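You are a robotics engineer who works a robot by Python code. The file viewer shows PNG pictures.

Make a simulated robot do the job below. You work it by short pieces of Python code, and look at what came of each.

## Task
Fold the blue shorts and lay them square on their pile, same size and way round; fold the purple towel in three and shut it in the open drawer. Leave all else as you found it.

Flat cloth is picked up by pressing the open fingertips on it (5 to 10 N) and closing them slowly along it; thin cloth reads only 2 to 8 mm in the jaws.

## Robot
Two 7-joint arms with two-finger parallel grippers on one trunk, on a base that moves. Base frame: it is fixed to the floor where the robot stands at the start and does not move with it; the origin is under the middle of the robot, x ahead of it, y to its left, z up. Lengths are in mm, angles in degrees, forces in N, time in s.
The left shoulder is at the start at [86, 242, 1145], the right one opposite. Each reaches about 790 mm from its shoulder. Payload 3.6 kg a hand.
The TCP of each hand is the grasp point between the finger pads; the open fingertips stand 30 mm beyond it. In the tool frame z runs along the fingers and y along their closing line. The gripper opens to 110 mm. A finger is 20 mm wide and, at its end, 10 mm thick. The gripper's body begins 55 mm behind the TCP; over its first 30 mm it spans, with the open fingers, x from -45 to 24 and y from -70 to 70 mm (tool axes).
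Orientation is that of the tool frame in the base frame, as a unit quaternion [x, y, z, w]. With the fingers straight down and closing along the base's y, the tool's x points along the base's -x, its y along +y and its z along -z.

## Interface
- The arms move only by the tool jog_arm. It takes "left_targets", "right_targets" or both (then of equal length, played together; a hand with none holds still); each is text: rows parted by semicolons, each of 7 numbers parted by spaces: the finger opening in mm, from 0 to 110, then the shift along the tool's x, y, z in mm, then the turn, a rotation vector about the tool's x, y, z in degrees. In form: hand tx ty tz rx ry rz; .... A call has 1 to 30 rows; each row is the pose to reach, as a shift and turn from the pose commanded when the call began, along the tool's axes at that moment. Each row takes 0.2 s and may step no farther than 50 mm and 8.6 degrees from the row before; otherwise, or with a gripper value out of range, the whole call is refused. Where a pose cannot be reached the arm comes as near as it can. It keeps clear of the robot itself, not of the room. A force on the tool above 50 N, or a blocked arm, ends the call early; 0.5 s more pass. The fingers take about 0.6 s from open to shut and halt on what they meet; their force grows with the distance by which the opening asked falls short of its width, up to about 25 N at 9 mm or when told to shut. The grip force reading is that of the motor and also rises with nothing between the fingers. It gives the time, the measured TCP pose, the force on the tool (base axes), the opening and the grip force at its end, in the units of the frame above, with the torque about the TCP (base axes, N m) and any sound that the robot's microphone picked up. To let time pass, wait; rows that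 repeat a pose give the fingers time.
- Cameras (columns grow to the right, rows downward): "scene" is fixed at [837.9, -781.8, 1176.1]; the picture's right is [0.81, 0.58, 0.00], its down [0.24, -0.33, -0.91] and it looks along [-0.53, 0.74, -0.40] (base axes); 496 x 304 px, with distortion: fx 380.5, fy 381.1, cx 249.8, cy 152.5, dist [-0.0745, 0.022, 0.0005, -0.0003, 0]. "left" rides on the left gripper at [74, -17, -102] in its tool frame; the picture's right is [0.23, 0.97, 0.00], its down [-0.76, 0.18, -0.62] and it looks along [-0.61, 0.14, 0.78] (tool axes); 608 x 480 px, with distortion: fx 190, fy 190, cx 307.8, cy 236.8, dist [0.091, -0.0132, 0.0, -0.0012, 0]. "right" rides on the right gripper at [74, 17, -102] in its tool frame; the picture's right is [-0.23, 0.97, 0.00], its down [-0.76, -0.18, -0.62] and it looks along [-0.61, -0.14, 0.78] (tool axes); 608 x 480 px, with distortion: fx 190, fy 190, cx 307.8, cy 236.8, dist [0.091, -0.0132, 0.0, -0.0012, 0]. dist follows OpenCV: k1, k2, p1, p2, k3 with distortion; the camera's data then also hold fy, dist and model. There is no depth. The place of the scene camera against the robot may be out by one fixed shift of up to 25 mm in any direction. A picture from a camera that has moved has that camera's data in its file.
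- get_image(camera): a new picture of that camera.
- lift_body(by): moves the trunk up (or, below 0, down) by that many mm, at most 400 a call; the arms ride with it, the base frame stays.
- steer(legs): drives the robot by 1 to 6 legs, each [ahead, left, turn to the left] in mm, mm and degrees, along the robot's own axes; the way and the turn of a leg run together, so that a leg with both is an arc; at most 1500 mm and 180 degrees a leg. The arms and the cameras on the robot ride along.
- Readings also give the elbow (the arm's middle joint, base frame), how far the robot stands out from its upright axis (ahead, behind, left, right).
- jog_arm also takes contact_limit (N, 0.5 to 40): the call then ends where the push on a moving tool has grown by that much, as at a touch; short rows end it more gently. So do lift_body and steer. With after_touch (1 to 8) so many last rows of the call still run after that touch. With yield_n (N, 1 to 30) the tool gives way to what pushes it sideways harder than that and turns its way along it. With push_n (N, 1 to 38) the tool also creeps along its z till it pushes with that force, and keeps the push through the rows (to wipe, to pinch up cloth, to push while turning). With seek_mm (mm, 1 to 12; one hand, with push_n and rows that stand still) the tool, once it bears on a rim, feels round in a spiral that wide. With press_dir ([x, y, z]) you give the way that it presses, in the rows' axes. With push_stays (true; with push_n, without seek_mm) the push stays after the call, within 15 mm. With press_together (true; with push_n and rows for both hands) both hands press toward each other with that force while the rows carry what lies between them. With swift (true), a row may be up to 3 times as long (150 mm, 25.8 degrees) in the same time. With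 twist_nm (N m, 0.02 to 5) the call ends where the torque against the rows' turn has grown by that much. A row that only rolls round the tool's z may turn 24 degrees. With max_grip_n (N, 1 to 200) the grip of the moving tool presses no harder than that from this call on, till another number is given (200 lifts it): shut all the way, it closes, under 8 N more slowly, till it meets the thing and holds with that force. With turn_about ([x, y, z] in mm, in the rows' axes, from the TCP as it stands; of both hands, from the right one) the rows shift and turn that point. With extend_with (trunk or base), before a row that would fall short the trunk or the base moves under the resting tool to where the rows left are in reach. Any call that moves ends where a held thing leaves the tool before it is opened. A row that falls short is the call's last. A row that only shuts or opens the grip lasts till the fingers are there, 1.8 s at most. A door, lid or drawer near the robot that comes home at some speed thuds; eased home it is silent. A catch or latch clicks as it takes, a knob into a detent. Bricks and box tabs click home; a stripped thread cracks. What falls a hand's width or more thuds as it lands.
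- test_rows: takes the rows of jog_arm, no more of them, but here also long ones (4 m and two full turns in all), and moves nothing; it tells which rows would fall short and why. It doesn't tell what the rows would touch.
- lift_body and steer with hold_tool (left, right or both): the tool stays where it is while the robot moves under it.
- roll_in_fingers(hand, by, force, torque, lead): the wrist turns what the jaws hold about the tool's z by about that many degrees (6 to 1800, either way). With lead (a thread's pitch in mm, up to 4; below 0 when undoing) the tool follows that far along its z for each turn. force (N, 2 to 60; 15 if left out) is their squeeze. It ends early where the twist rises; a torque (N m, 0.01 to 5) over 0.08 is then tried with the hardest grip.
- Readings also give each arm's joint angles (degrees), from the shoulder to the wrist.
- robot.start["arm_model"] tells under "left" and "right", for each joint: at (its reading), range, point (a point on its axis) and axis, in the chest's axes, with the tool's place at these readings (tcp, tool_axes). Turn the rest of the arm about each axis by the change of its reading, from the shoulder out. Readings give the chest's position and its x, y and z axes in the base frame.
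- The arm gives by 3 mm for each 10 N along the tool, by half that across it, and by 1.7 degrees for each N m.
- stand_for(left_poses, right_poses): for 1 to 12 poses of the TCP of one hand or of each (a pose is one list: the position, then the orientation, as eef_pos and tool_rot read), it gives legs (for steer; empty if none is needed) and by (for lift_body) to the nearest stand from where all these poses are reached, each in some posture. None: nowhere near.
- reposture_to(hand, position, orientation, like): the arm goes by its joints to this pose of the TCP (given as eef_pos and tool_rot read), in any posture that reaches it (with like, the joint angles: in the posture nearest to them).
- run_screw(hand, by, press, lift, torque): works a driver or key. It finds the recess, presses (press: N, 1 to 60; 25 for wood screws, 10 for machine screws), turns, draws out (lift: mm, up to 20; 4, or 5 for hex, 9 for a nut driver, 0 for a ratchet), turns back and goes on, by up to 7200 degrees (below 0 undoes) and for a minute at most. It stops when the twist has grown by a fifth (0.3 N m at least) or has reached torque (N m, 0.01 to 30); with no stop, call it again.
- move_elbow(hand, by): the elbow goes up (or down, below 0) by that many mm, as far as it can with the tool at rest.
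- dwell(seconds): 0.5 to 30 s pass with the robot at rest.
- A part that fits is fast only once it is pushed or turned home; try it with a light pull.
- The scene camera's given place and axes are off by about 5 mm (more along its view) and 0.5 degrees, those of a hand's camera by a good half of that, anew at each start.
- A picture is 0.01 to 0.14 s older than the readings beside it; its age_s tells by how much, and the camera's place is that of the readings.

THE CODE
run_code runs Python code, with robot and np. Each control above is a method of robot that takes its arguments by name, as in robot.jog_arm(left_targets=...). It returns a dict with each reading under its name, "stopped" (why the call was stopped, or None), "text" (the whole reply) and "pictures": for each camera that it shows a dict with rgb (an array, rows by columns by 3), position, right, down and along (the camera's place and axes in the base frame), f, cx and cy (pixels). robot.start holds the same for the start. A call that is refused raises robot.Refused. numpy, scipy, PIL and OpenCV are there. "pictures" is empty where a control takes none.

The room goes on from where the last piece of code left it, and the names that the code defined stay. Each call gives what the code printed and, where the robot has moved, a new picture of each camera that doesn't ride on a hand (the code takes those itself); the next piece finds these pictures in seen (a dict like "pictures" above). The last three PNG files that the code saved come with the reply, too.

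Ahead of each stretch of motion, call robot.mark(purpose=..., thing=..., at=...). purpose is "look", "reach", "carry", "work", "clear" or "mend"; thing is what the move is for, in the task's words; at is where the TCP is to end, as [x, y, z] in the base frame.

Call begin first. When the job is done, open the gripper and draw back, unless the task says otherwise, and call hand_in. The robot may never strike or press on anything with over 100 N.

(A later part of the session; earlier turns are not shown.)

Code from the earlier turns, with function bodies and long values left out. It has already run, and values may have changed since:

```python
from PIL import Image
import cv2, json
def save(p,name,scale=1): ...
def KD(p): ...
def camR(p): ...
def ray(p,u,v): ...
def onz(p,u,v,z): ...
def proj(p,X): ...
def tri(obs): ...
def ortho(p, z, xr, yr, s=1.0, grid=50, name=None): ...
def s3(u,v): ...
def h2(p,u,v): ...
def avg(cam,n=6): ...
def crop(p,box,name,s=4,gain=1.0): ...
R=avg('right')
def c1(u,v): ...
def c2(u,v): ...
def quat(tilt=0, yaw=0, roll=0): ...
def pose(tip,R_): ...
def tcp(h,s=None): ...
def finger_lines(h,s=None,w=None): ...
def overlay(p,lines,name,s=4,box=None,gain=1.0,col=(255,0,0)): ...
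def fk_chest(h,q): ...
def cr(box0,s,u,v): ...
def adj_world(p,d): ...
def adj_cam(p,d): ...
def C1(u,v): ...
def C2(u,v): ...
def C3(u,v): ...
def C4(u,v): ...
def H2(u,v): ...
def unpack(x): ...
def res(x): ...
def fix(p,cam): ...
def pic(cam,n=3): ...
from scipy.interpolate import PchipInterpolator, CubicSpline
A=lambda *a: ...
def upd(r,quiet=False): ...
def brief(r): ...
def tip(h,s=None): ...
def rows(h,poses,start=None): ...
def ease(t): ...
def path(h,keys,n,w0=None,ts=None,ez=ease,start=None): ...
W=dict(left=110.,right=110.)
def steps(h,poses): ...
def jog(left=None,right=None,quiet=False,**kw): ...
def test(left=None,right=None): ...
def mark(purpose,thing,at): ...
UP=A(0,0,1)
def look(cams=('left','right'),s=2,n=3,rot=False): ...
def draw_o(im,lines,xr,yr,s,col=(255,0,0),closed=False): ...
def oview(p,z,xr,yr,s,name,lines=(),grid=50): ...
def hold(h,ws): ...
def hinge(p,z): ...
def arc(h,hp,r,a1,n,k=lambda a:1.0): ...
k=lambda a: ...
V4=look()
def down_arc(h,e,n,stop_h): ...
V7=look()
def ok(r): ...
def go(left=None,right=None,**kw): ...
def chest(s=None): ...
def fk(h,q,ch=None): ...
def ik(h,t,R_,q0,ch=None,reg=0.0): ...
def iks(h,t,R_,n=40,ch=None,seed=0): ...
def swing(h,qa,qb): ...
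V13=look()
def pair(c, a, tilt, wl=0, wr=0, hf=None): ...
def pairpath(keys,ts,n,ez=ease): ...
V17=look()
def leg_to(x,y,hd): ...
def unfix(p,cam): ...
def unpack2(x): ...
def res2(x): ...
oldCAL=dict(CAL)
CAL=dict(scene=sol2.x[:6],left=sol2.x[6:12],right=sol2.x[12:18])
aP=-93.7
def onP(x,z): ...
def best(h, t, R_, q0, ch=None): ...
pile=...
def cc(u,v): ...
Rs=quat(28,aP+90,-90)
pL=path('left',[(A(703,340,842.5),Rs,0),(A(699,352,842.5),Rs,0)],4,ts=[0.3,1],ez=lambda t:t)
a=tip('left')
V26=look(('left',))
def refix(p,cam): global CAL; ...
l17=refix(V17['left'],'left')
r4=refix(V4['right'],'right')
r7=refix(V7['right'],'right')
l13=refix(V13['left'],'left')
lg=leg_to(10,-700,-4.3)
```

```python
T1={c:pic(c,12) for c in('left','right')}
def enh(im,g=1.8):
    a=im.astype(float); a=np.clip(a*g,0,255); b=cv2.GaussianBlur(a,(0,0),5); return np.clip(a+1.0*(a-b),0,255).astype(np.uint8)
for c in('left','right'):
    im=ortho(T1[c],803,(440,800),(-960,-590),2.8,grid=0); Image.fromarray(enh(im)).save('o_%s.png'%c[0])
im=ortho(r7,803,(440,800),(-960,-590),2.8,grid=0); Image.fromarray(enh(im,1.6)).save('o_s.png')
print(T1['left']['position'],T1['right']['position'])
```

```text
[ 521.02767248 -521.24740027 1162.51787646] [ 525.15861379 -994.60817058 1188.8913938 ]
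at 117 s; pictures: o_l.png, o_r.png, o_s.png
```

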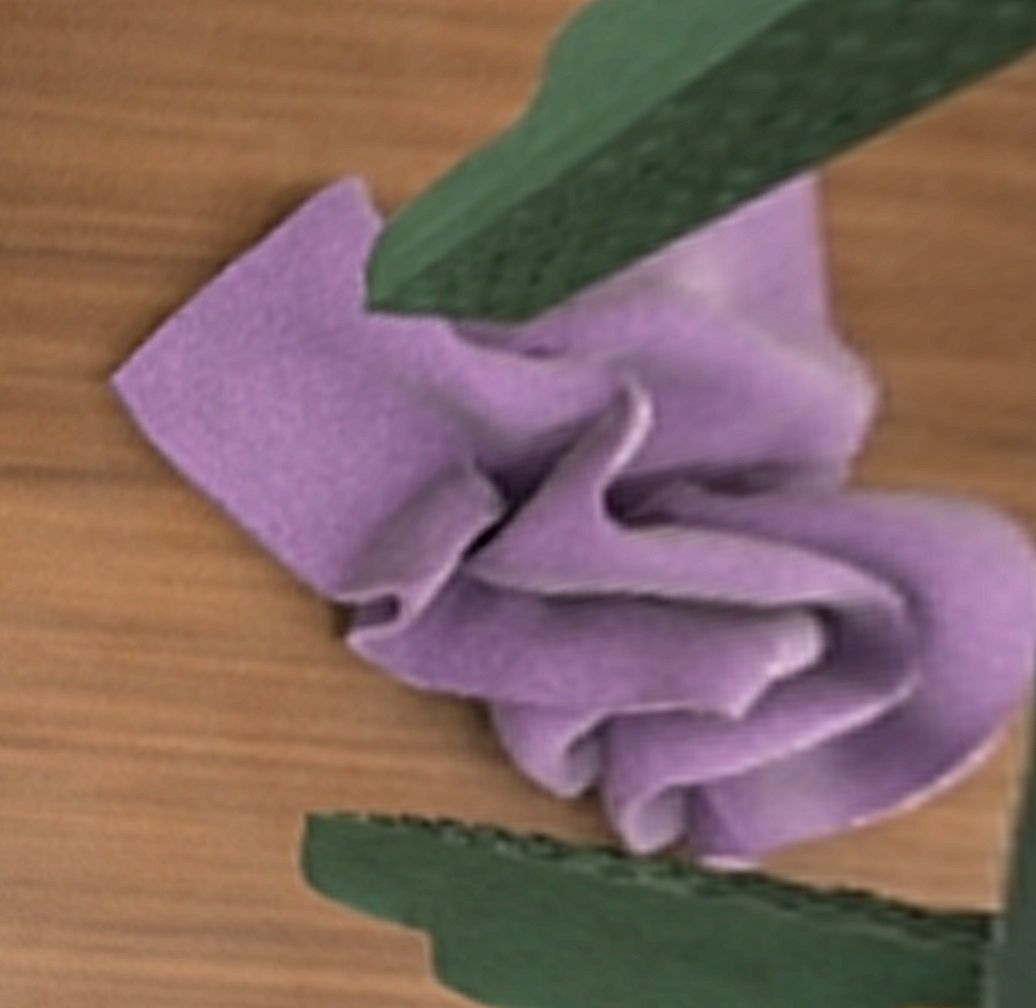

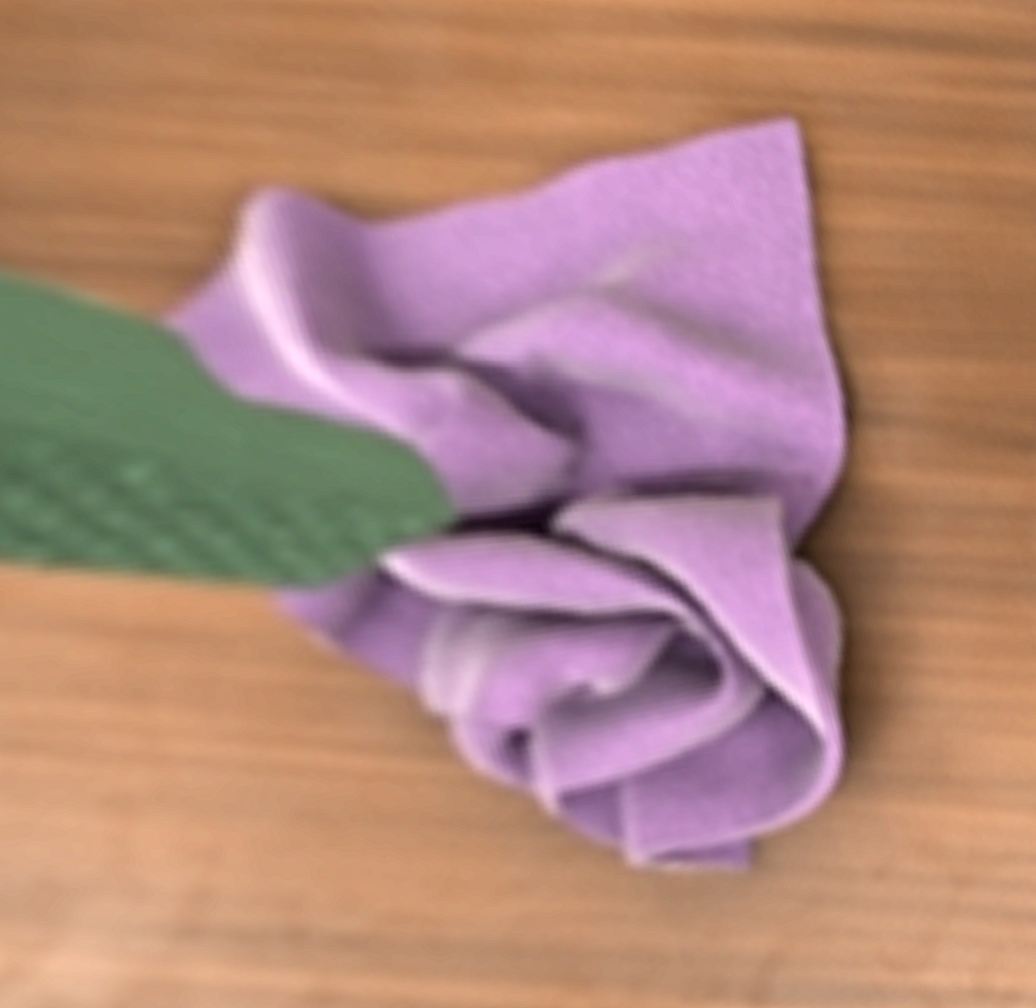

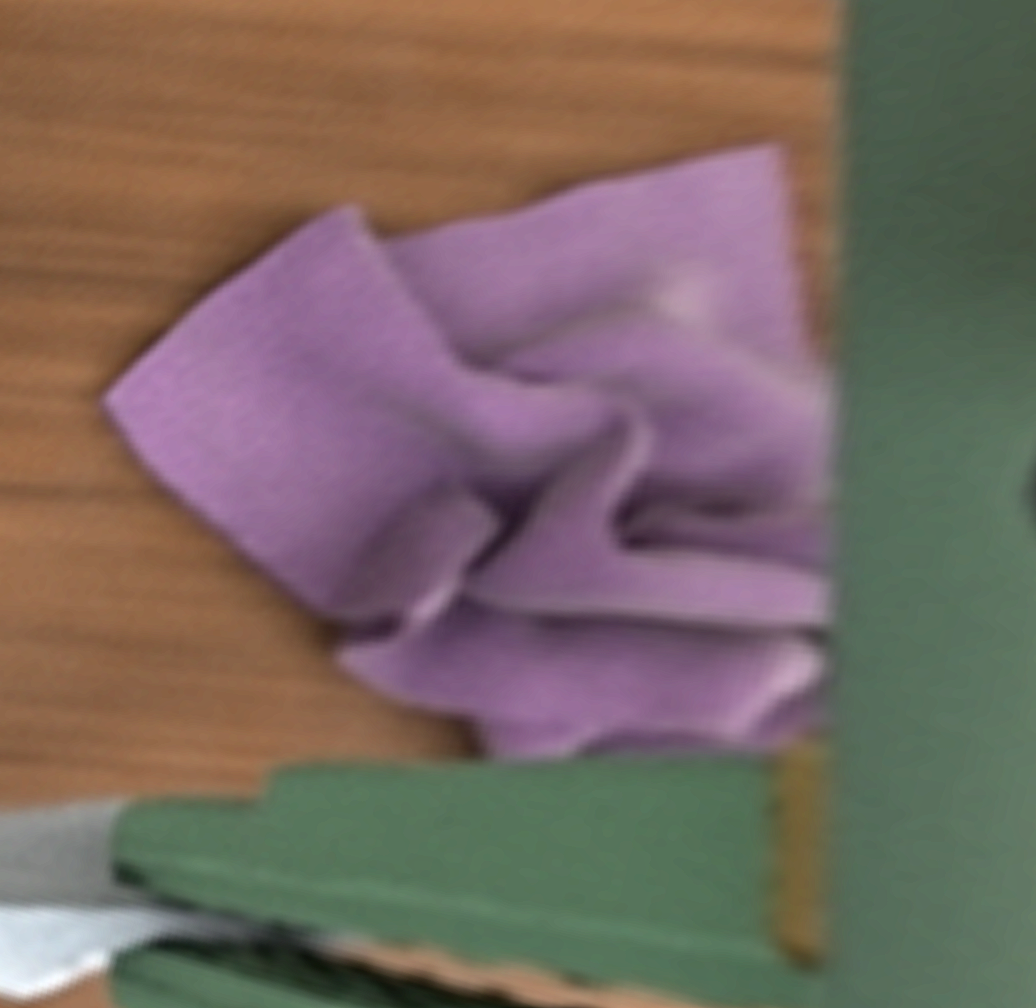

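```python
cA=onz(T1['left'],*H2(718,334),801); cB=onz(T1['right'],*H2(376,258),801); print(cA,cB)
print('bump',tri([(T1['left'],*H2(754,416)),(T1['right'],*H2(425,436))]))
lg=leg_to(110,-680,-4.0); print(lg)
mark('reach','purple towel',A(653,-663,830))
upd(robot.steer(legs=[lg]))
def dirv(a): return A(np.cos(np.radians(a)),np.sin(np.radians(a)),0)
yA,yB=38,13
gA=cA+20*dirv(yA-90)-29*dirv(yA); gB=cB+20*dirv(yB+90)-29*dirv(yB); print(gA,gB)
RA=quat(0,yA,-90); RB=quat(0,yB,90)
W.update(left=60,right=70)
pL=path('left',[(gA+75*UP,RA,38)],10); pR=path('right',[(gB+75*UP,RB,38)],10)
go(pL,pR)
T2=look(n=4)
```

```text
[ 666.02437441 -630.59073604  801.        ] [ 757.84149507 -872.74084308  801.        ]
bump (array([ 722.08085389, -701.11990494,  823.03159475]), [1.5, 1.5])
[np.float64(96.6), np.float64(-18.9), -0.2]
t 119.1 stopped: None
  left [637.0, -621.1, 1068.8] tip [ 639.5 -621.3 1038.9] F [0.3, 0.5, 0.0] w 59.8 g 0.1 q [102, 24, -71, 92, 140, -138, 30]
  right [608.4, -947.8, 1090.3] tip [ 611.2 -947.8 1060.4] F [-3.4, 2.3, 4.1] w 69.4 g 0.1 q [124, 46, -97, 99, -114, 114, 75]
  | robot x, y, heading: [108.0, -684.6, -3.7] | chest position: [175.8, -688.4, 1149.0]
[ 655.48529206 -664.2051339   801.        ] [ 725.0857421  -859.77702236  801.        ]
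L steps (np.float64(21.0), np.float64(5.2))
R steps (np.float64(29.2), np.float64(1.8))
every row is in reach
t 121.6 stopped: None
  left [655.4, -664.4, 905.6] tip [ 655.4 -664.4  875.6] F [0.2, 0.4, 0.4] w 38.2 g 0.1 q [86, 16, -77, 80, 114, -118, 54]
  right [724.8, -859.4, 905.6] tip [ 724.8 -859.5  875.6] F [-2.9, 2.1, 3.8] w 37.4 g 0.0 q [99, 16, -98, 58, -117, 99, 85]
  | left joints allow a turn about the tool's z of: [240.0, -150.0] | right joints allow a turn about the tool's z of: [90.0, -260.0] | robot x, y, heading: [107.8, -684.6, -3.7] | chest position: [176.0, -688.4, 1149.5]
at 122 s; pictures: scene, left.png, right.png
```

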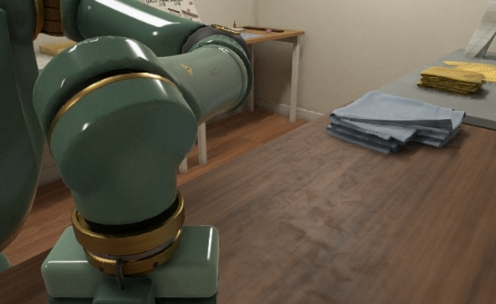

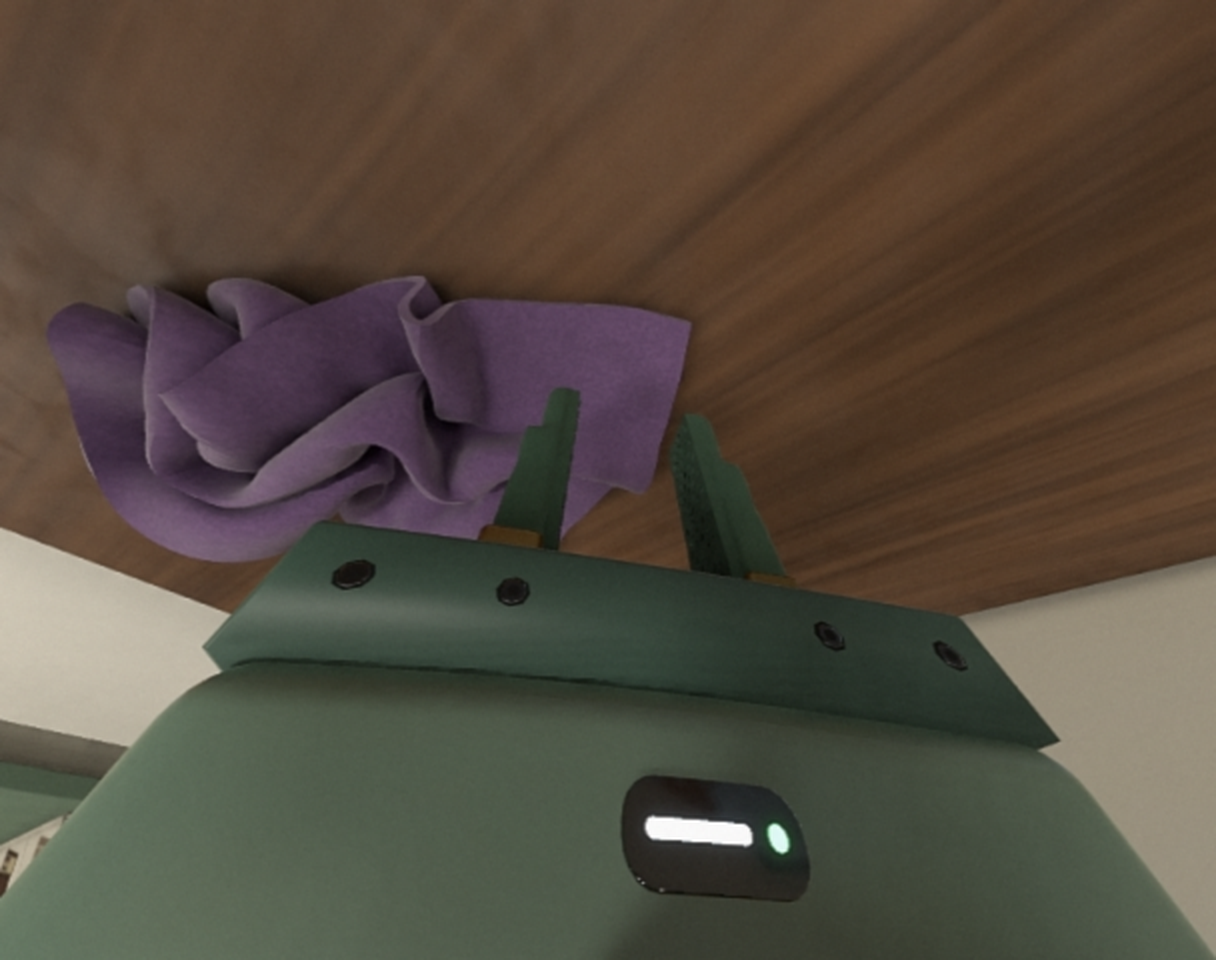

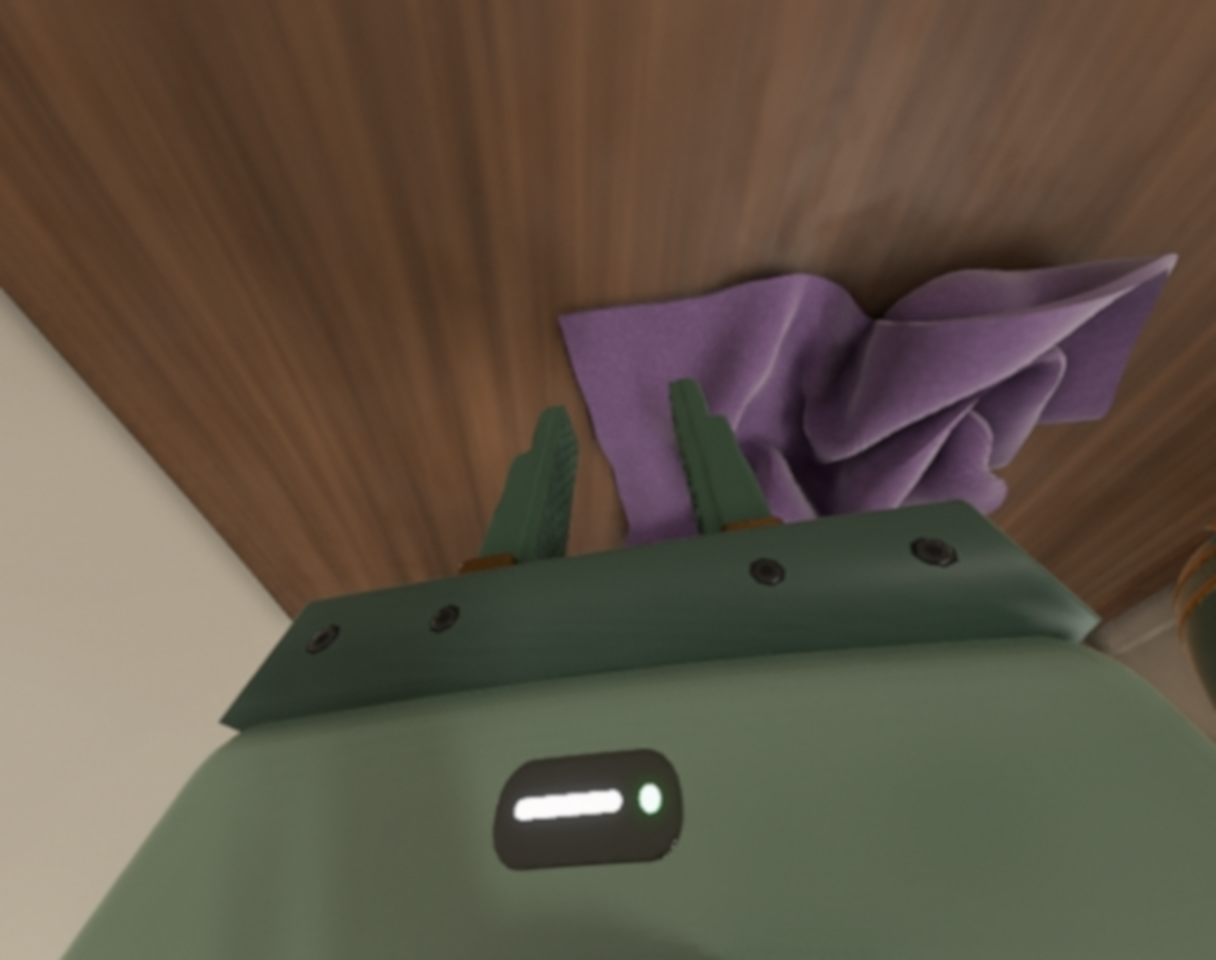

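```python
fl=finger_lines('left')+finger_lines('right')
oview(T2['left'],802,(480,800),(-950,-590),2.6,'o_l.png',fl)
oview(T2['right'],802,(480,800),(-950,-590),2.6,'o_r.png',fl)
print(tri([(T2['left'],*H2(692,323)),(T1['left'],*H2(718,334)),(r7,*H2(790,348))]))
print(tri([(T2['right'],*H2(559,316)),(T1['right'],*H2(376,258)),(r7,*H2(858,503))]))
```

```text
(array([ 662.54202953, -628.43960697,  804.09087051]), [2.1, 2.3, 4.3])
(array([ 754.70342299, -873.7101167 ,  800.8623187 ]), [1.0, 2.8, 3.6])
at 122 s; pictures: o_l.png, o_r.png
```

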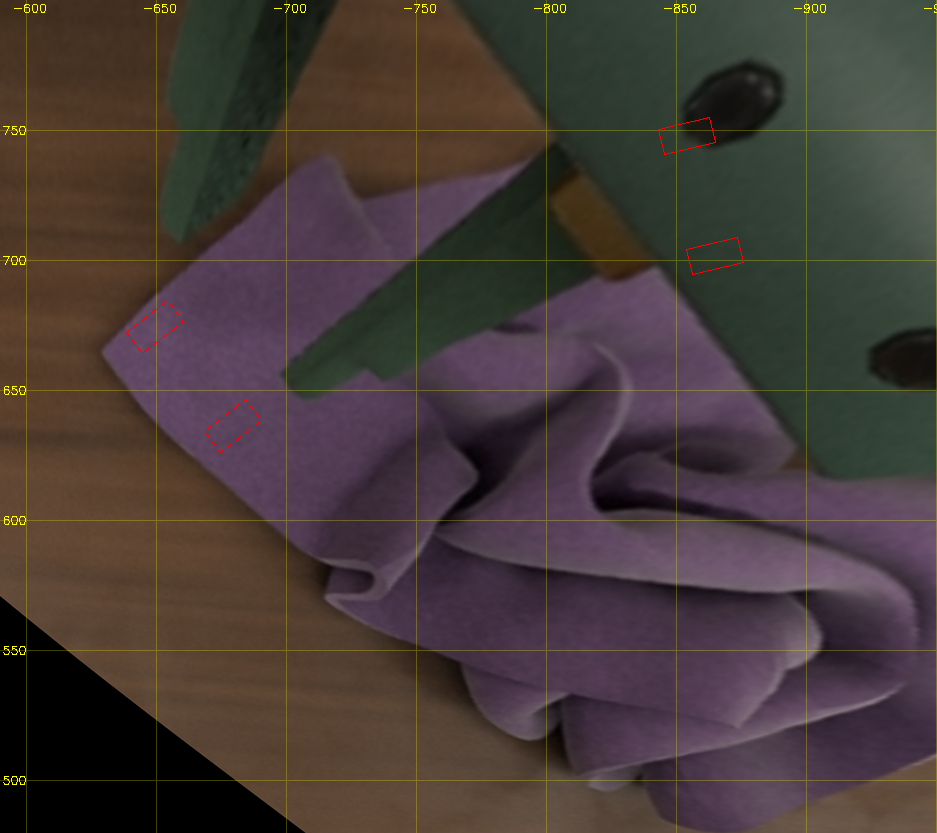

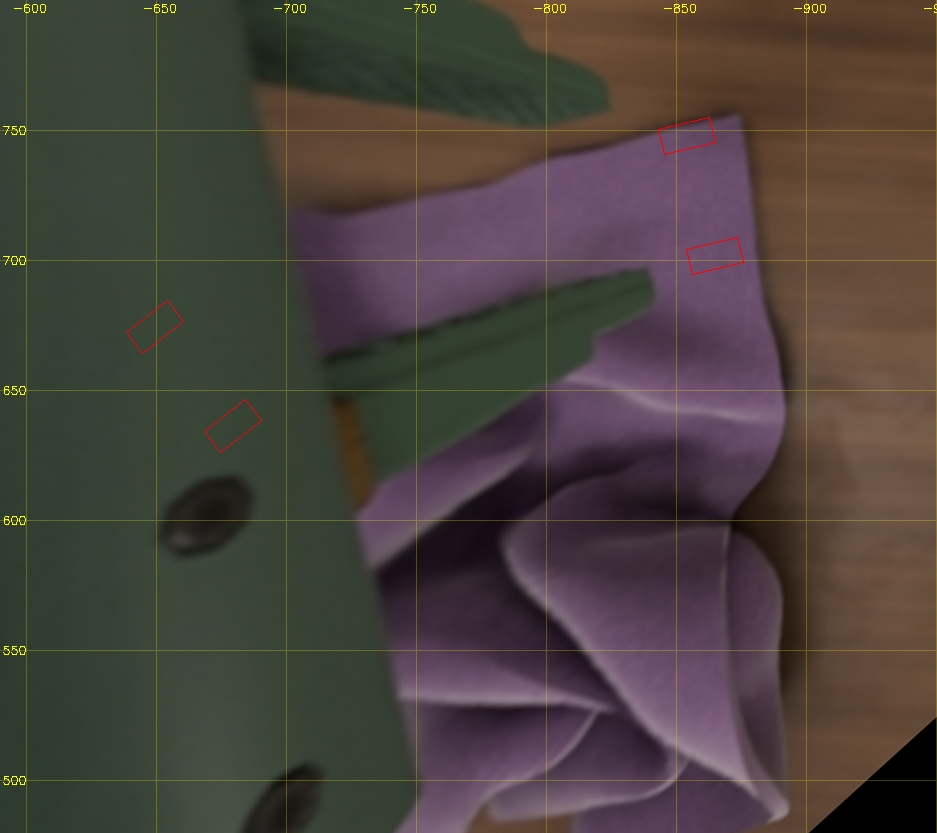

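```python
gA=gA-2*dirv(yA); gB=gB-4*dirv(yB)
mark('reach','purple towel',gB+30*UP)
go(path('left',[(gA+6*UP,RA,38)],5),path('right',[(gB+3*UP,RB,38)],5))
jog(hold('left',[38]*6),hold('right',[38]*6),push_n=10.5);
```

```text
L steps (np.float64(17.0), np.float64(0.0))
R steps (np.float64(17.8), np.float64(0.0))
every row is in reach
t 123.0 stopped: None
  left [654.3, -665.3, 837.3] tip [ 654.3 -665.3  807.3] F [0.3, 0.6, 0.5] w 38.2 g 0.0 q [77, 14, -76, 77, 103, -113, 48]
  right [721.8, -860.8, 834.3] tip [ 721.8 -860.8  804.3] F [-3.0, 2.4, 3.7] w 37.4 g 0.1 q [92, 15, -98, 55, -119, 91, 87]
  | left joints allow a turn about the tool's z of: [220.0, -130.0] | right joints allow a turn about the tool's z of: [90.0, -260.0] | robot x, y, heading: [107.8, -684.6, -3.7] | chest position: [176.3, -688.2, 1148.1]
t 124.3 stopped: None
  left [654.3, -665.3, 835.3] tip [ 654.4 -665.3  805.3] F [-0.8, 2.5, 10.6] w 38.2 g 0.0 q [77, 14, -76, 76, 102, -112, 48]
  right [720.9, -860.6, 831.9] tip [ 721.  -860.7  801.9] F [-3.1, 1.2, 9.5] w 37.4 g 0.2 q [91, 15, -98, 55, -119, 91, 87]
  | left joints allow a turn about the tool's z of: [220.0, -130.0] | right joints allow a turn about the tool's z of: [90.0, -260.0] | robot x, y, heading: [107.8, -684.6, -3.7] | chest position: [174.9, -688.4, 1148.2]
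at 124 s; pictures: scene
```

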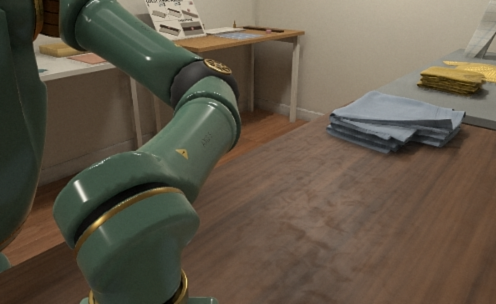

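```python
mark('work','purple towel',tcp('right')[0])
ws=[31,24,17,10,4,0]
jog(hold('left',ws),hold('right',ws),push_n=10.5)
T3=look()
```

```text
t 131.5 stopped: None
  left [654.2, -665.3, 835.2] tip [ 654.5 -665.4  805.2] F [1.0, 0.2, 10.4] w 6.1 g 6.6 q [77, 14, -76, 77, 102, -112, 48]
  right [721.2, -860.5, 831.7] tip [ 721.3 -860.4  801.7] F [-3.4, 2.0, 10.4] w 4.6 g 25.0 q [91, 15, -98, 54, -119, 91, 86]
  | left joints allow a turn about the tool's z of: [220.0, -130.0] | right joints allow a turn about the tool's z of: [90.0, -260.0] | robot x, y, heading: [107.8, -684.6, -3.7] | chest position: [175.0, -688.6, 1148.2]
at 132 s; pictures: scene, left.png, right.png
```

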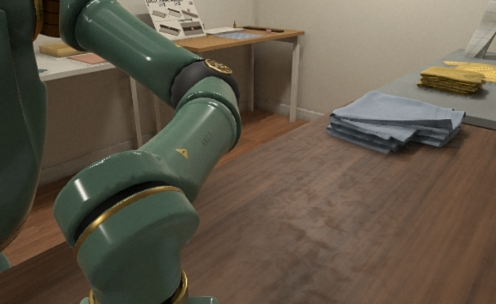

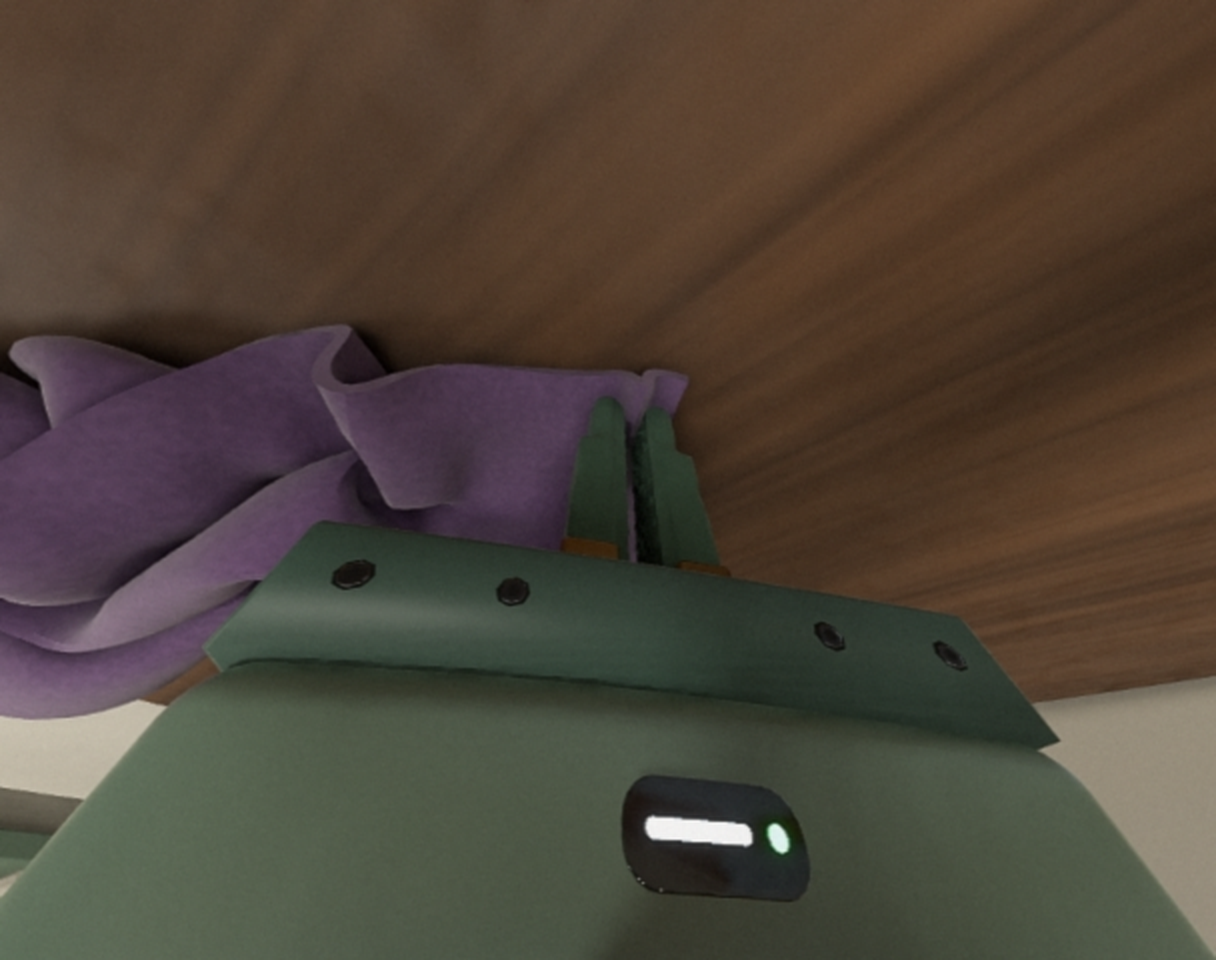

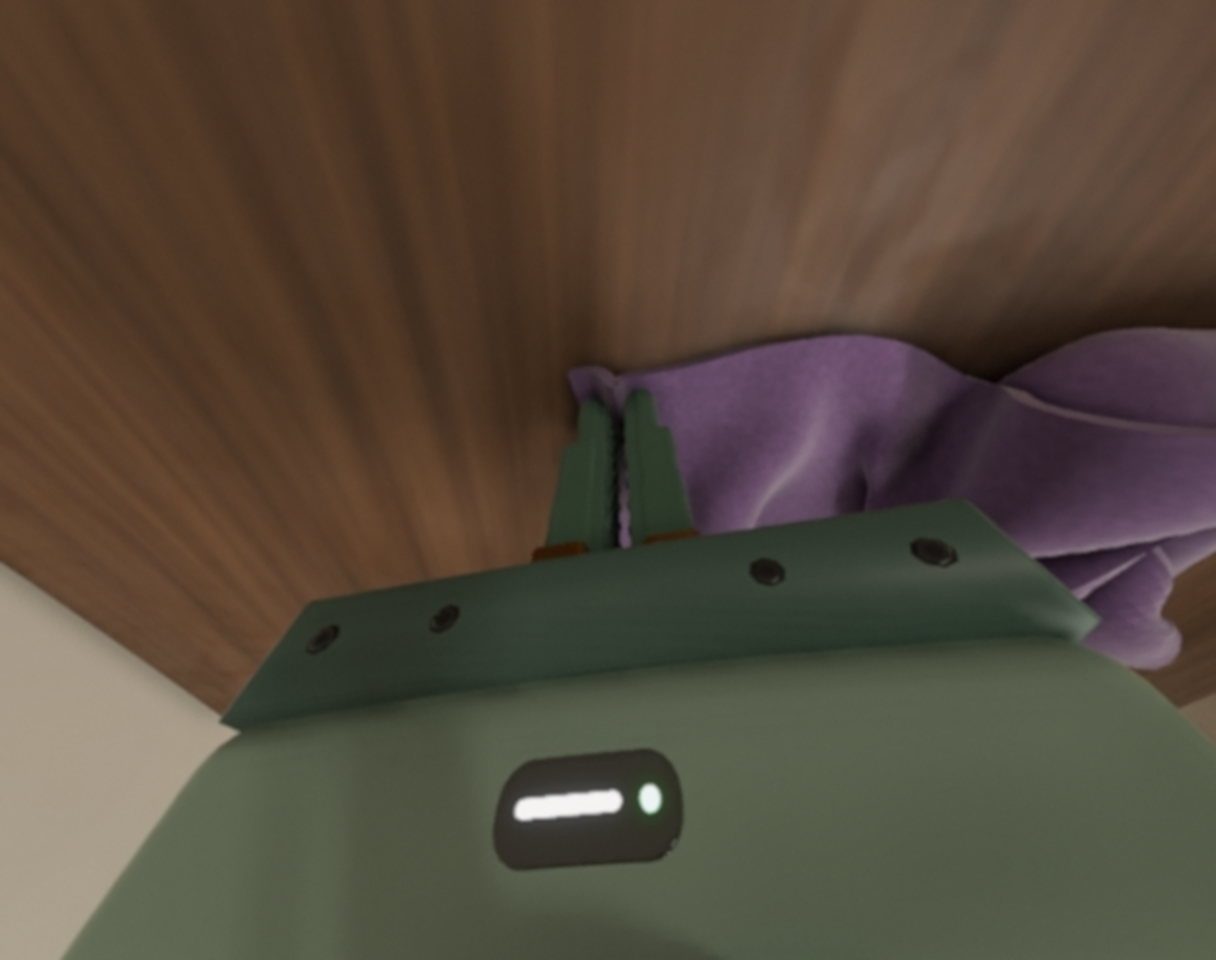

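```python
aT=-94.0; fT=dirv(aT+90); rT=dirv(aT); cT=A(640,-720,0)
def onT(x,z): return cT+fT*(x-cT[0])+z*UP
half=117
l,r=pair(onT(660,980),aT,5)
aL,aR=tip('left'),tip('right')
pL=path('left',[(aL+A(3,3,45),quat(0,34,-90),0),l],12,ts=[0.25,1]); pR=path('right',[(aR+A(-3,2,45),quat(0,12,90),0),r],12,ts=[0.25,1])
mark('work','purple towel',r[0]+330*UP)
go(pL,pR)
T4=look()
```

```text
L steps (np.float64(19.4), np.float64(5.3))
R steps (np.float64(20.6), np.float64(2.3))
every row is in reach
t 134.4 stopped: None
  left [667.5, -605.3, 1003.6] tip [ 669.9 -605.2  973.7] F [0.7, 0.4, -0.3] w 4.3 g 25.2 q [92, 24, -69, 89, 127, -134, 20]
  right [650.4, -838.5, 1006.6] tip [ 652.8 -838.8  976.7] F [-2.1, 2.0, 3.2] w 4.6 g 24.9 q [109, 27, -93, 89, -121, 108, 118]
  | left joints allow a turn about the tool's z of: [210.0, -200.0] | right joints allow a turn about the tool's z of: [70.0, -290.0] | robot x, y, heading: [107.8, -684.6, -3.7] | chest position: [176.2, -688.3, 1148.5]
at 135 s; pictures: scene, left.png, right.png
```

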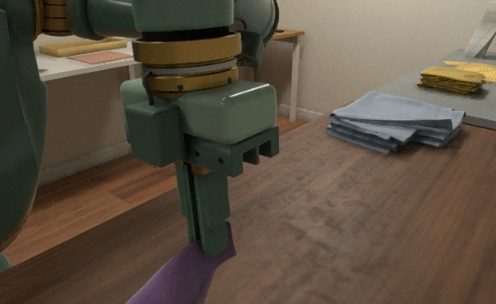

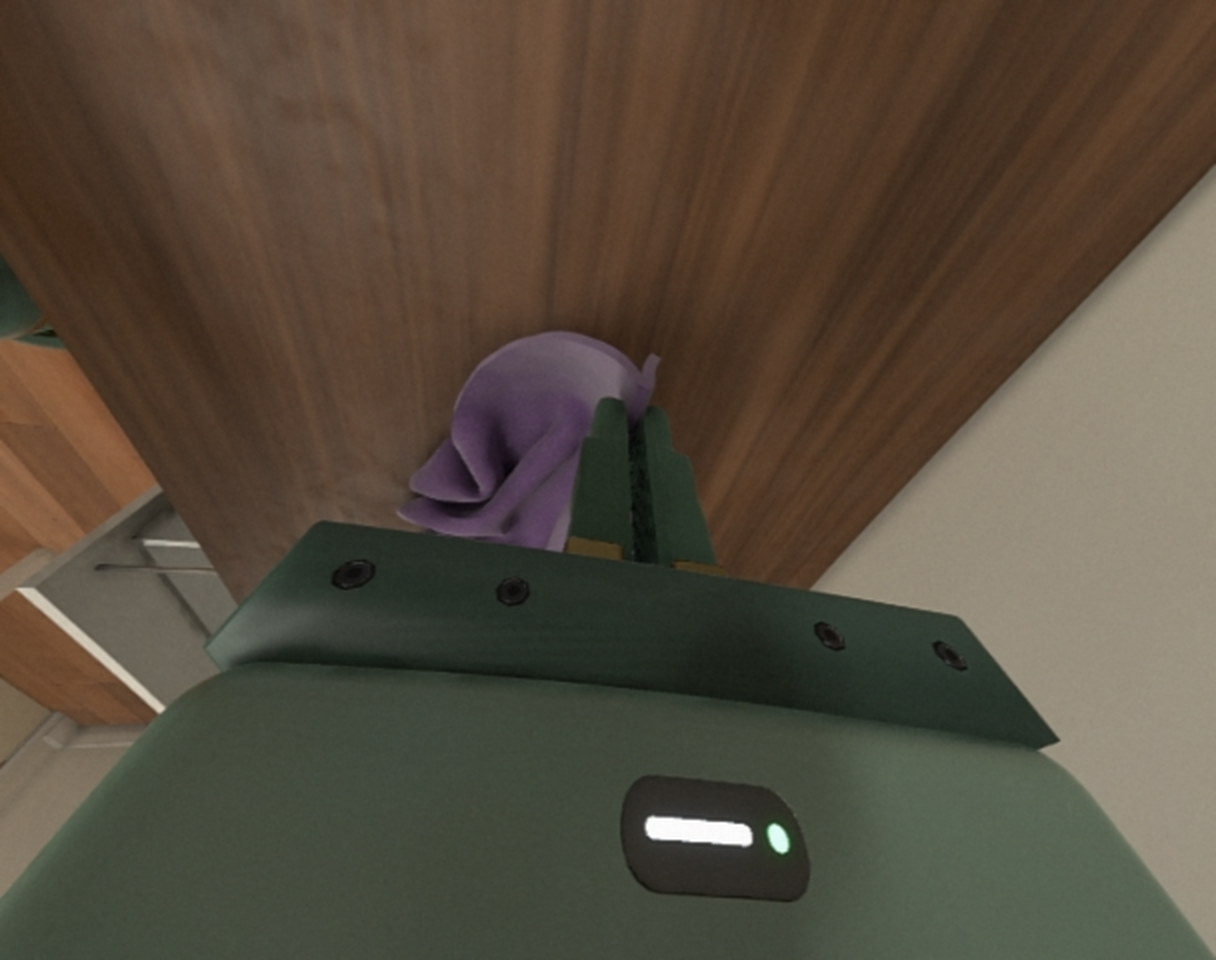

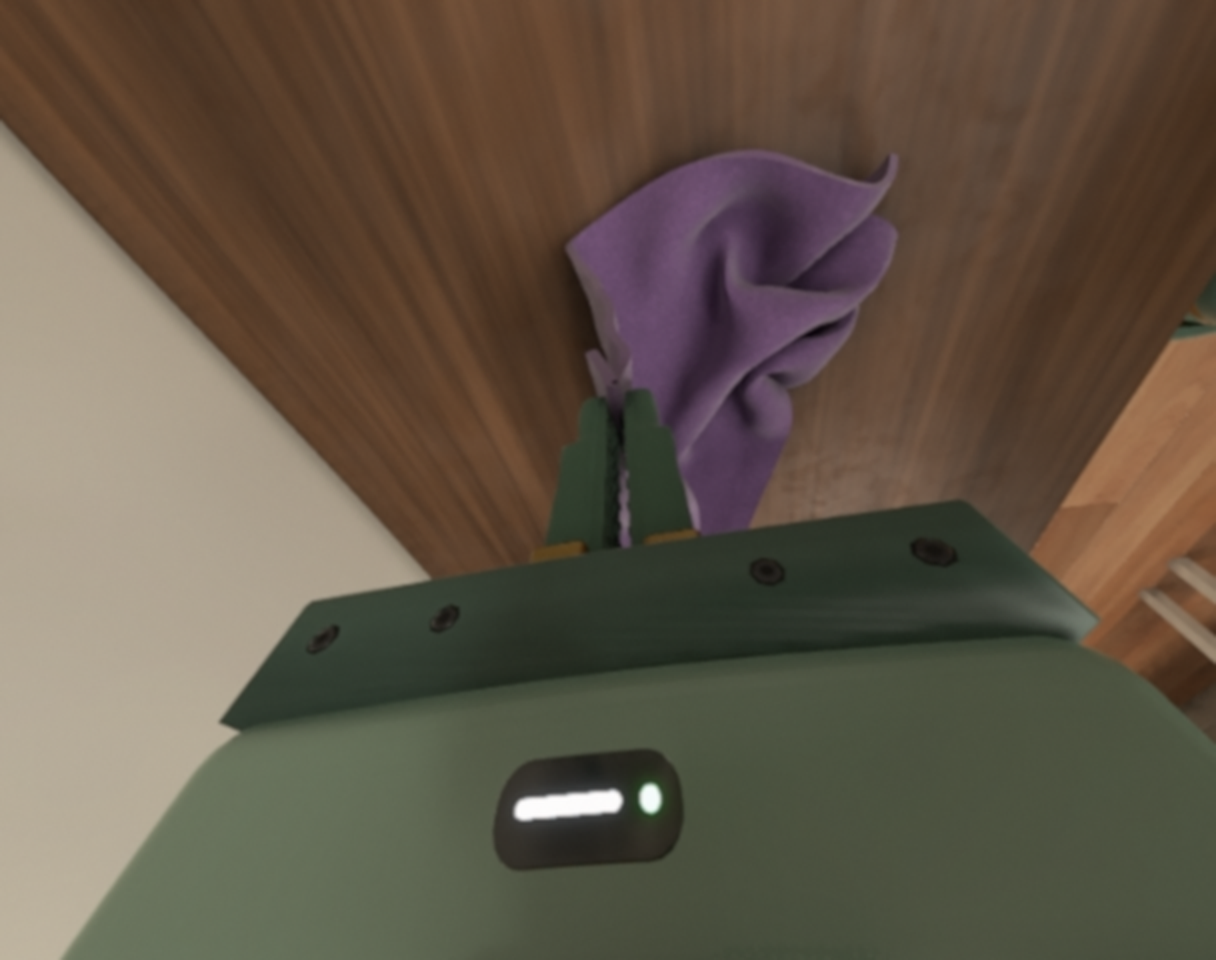

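```python
def pairpath(keys,ts,n,ez=ease):
    # key: centre, direction, tilt, opening, half
    K=np.array([[*k[0],*k[1:]]+([half] if len(k)==4 else []) for k in keys],float); f=PchipInterpolator(ts,K)
    o=[pair(v[:3],v[3],v[4],v[5],v[5],v[6]) for v in f(np.clip(ez(np.arange(1,n+1)/n),0,1))]
    return [x[0] for x in o],[x[1] for x in o]
def mid(): return (tip('left')+tip('right'))/2
pL,pR=pairpath([(mid(),aT,5,0,117),(onT(660,1350),aT,30,0,122)],[0,1],14)
go(pL,pR); half=122
T5=look()
```

```text
L steps (np.float64(33.0), np.float64(2.2))
R steps (np.float64(33.0), np.float64(2.2))
every row is in reach
t 138.3 stopped: None
  left [653.9, -596.0, 1376.7] tip [ 668.9 -597.2 1350.7] F [0.7, 0.8, -0.2] w 4.3 g 25.6 q [141, 16, -74, 62, 147, -143, 14]
  right [634.5, -842.3, 1376.0] tip [ 649.6 -843.5 1350.1] F [-2.4, 0.9, 3.1] w 4.6 g 25.0 q [150, 17, -93, 63, -120, 126, 92]
  | left joints allow a turn about the tool's z of: [200.0, -190.0] | right joints allow a turn about the tool's z of: [100.0, -260.0] | robot x, y, heading: [107.8, -684.6, -3.7] | chest position: [176.1, -688.2, 1148.3]
at 139 s; pictures: scene, left.png, right.png
```

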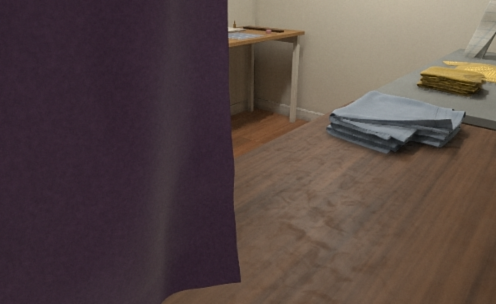

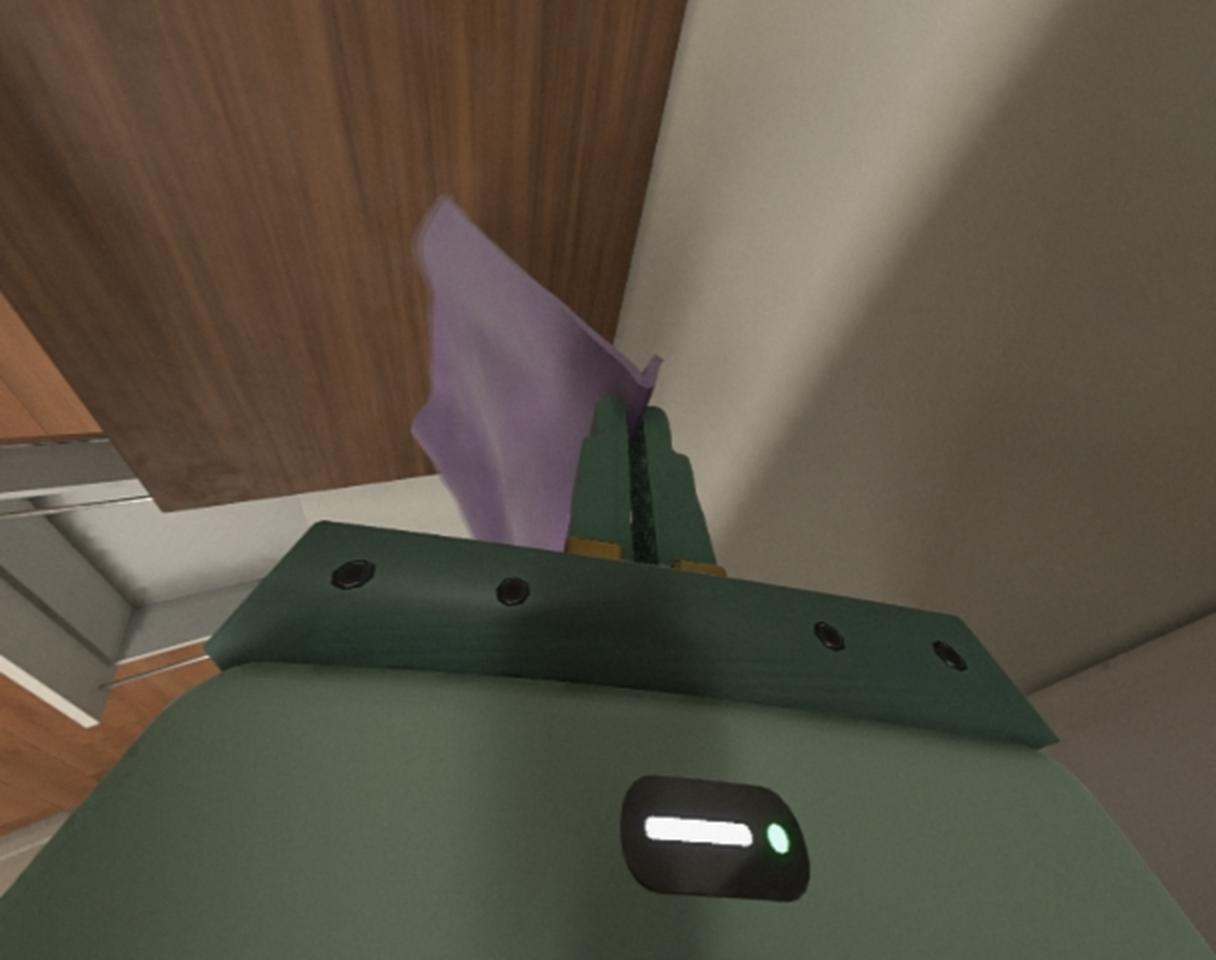

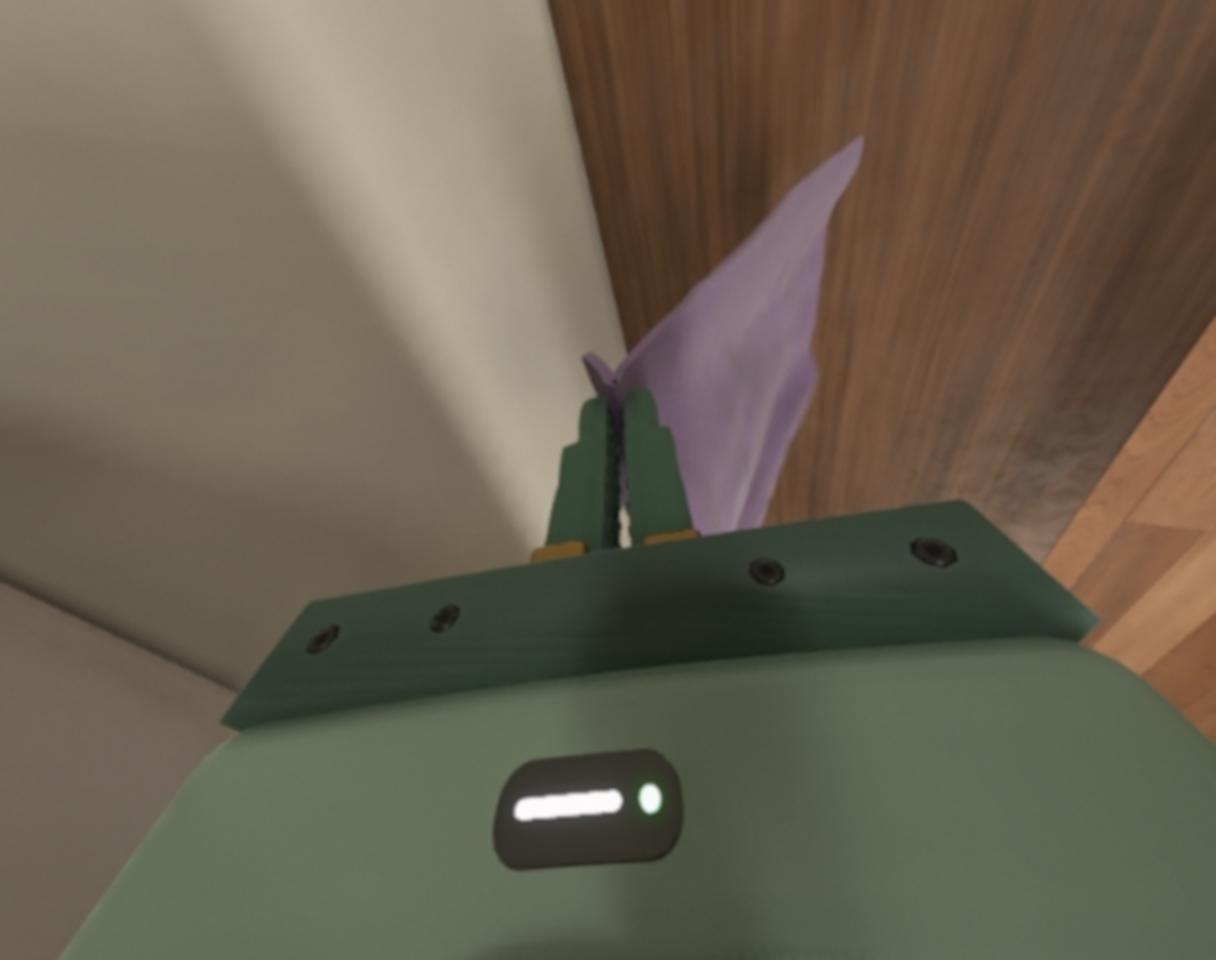

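```python
T5={c:pic(c,4) for c in('left','right','scene')}
crop(T5['left'],(190,80,350,290),'c1.png',5,1.5); crop(T5['right'],(280,55,450,280),'c2.png',5,1.4); crop(T5['scene'],(0,0,300,304),'c3.png',3,2.5)
aL,aR=tip('left'),tip('right')
X,r=tri([(T5['left'],*H2(445,198)),(T5['scene'],241,281)]); print(X,r,X-aL)
X,r=tri([(T5['left'],*H2(412,430)),(T5['right'],*H2(818,375))]); print(X,r,X-mid())
for z in (900,930,960): print(z,onz(T5['right'],*H2(862,136),z)-aR)
```

```text
[ 694.99764812 -597.26999652  940.25747689] [1.3, 1.3] [ 2.60936586e+01 -7.85323453e-02 -4.10491402e+02]
[ 613.40029607 -742.33991844 1125.28924782] [5.4, 5.4] [ -45.83716448  -22.00542752 -225.12872125]
900 [ -22.98986882  -26.05054309 -450.08705971]
930 [ -26.25447018  -28.22666151 -420.08705971]
960 [ -29.51907155  -30.40277992 -390.08705971]
at 141 s; pictures: c1.png, c2.png, c3.png
```

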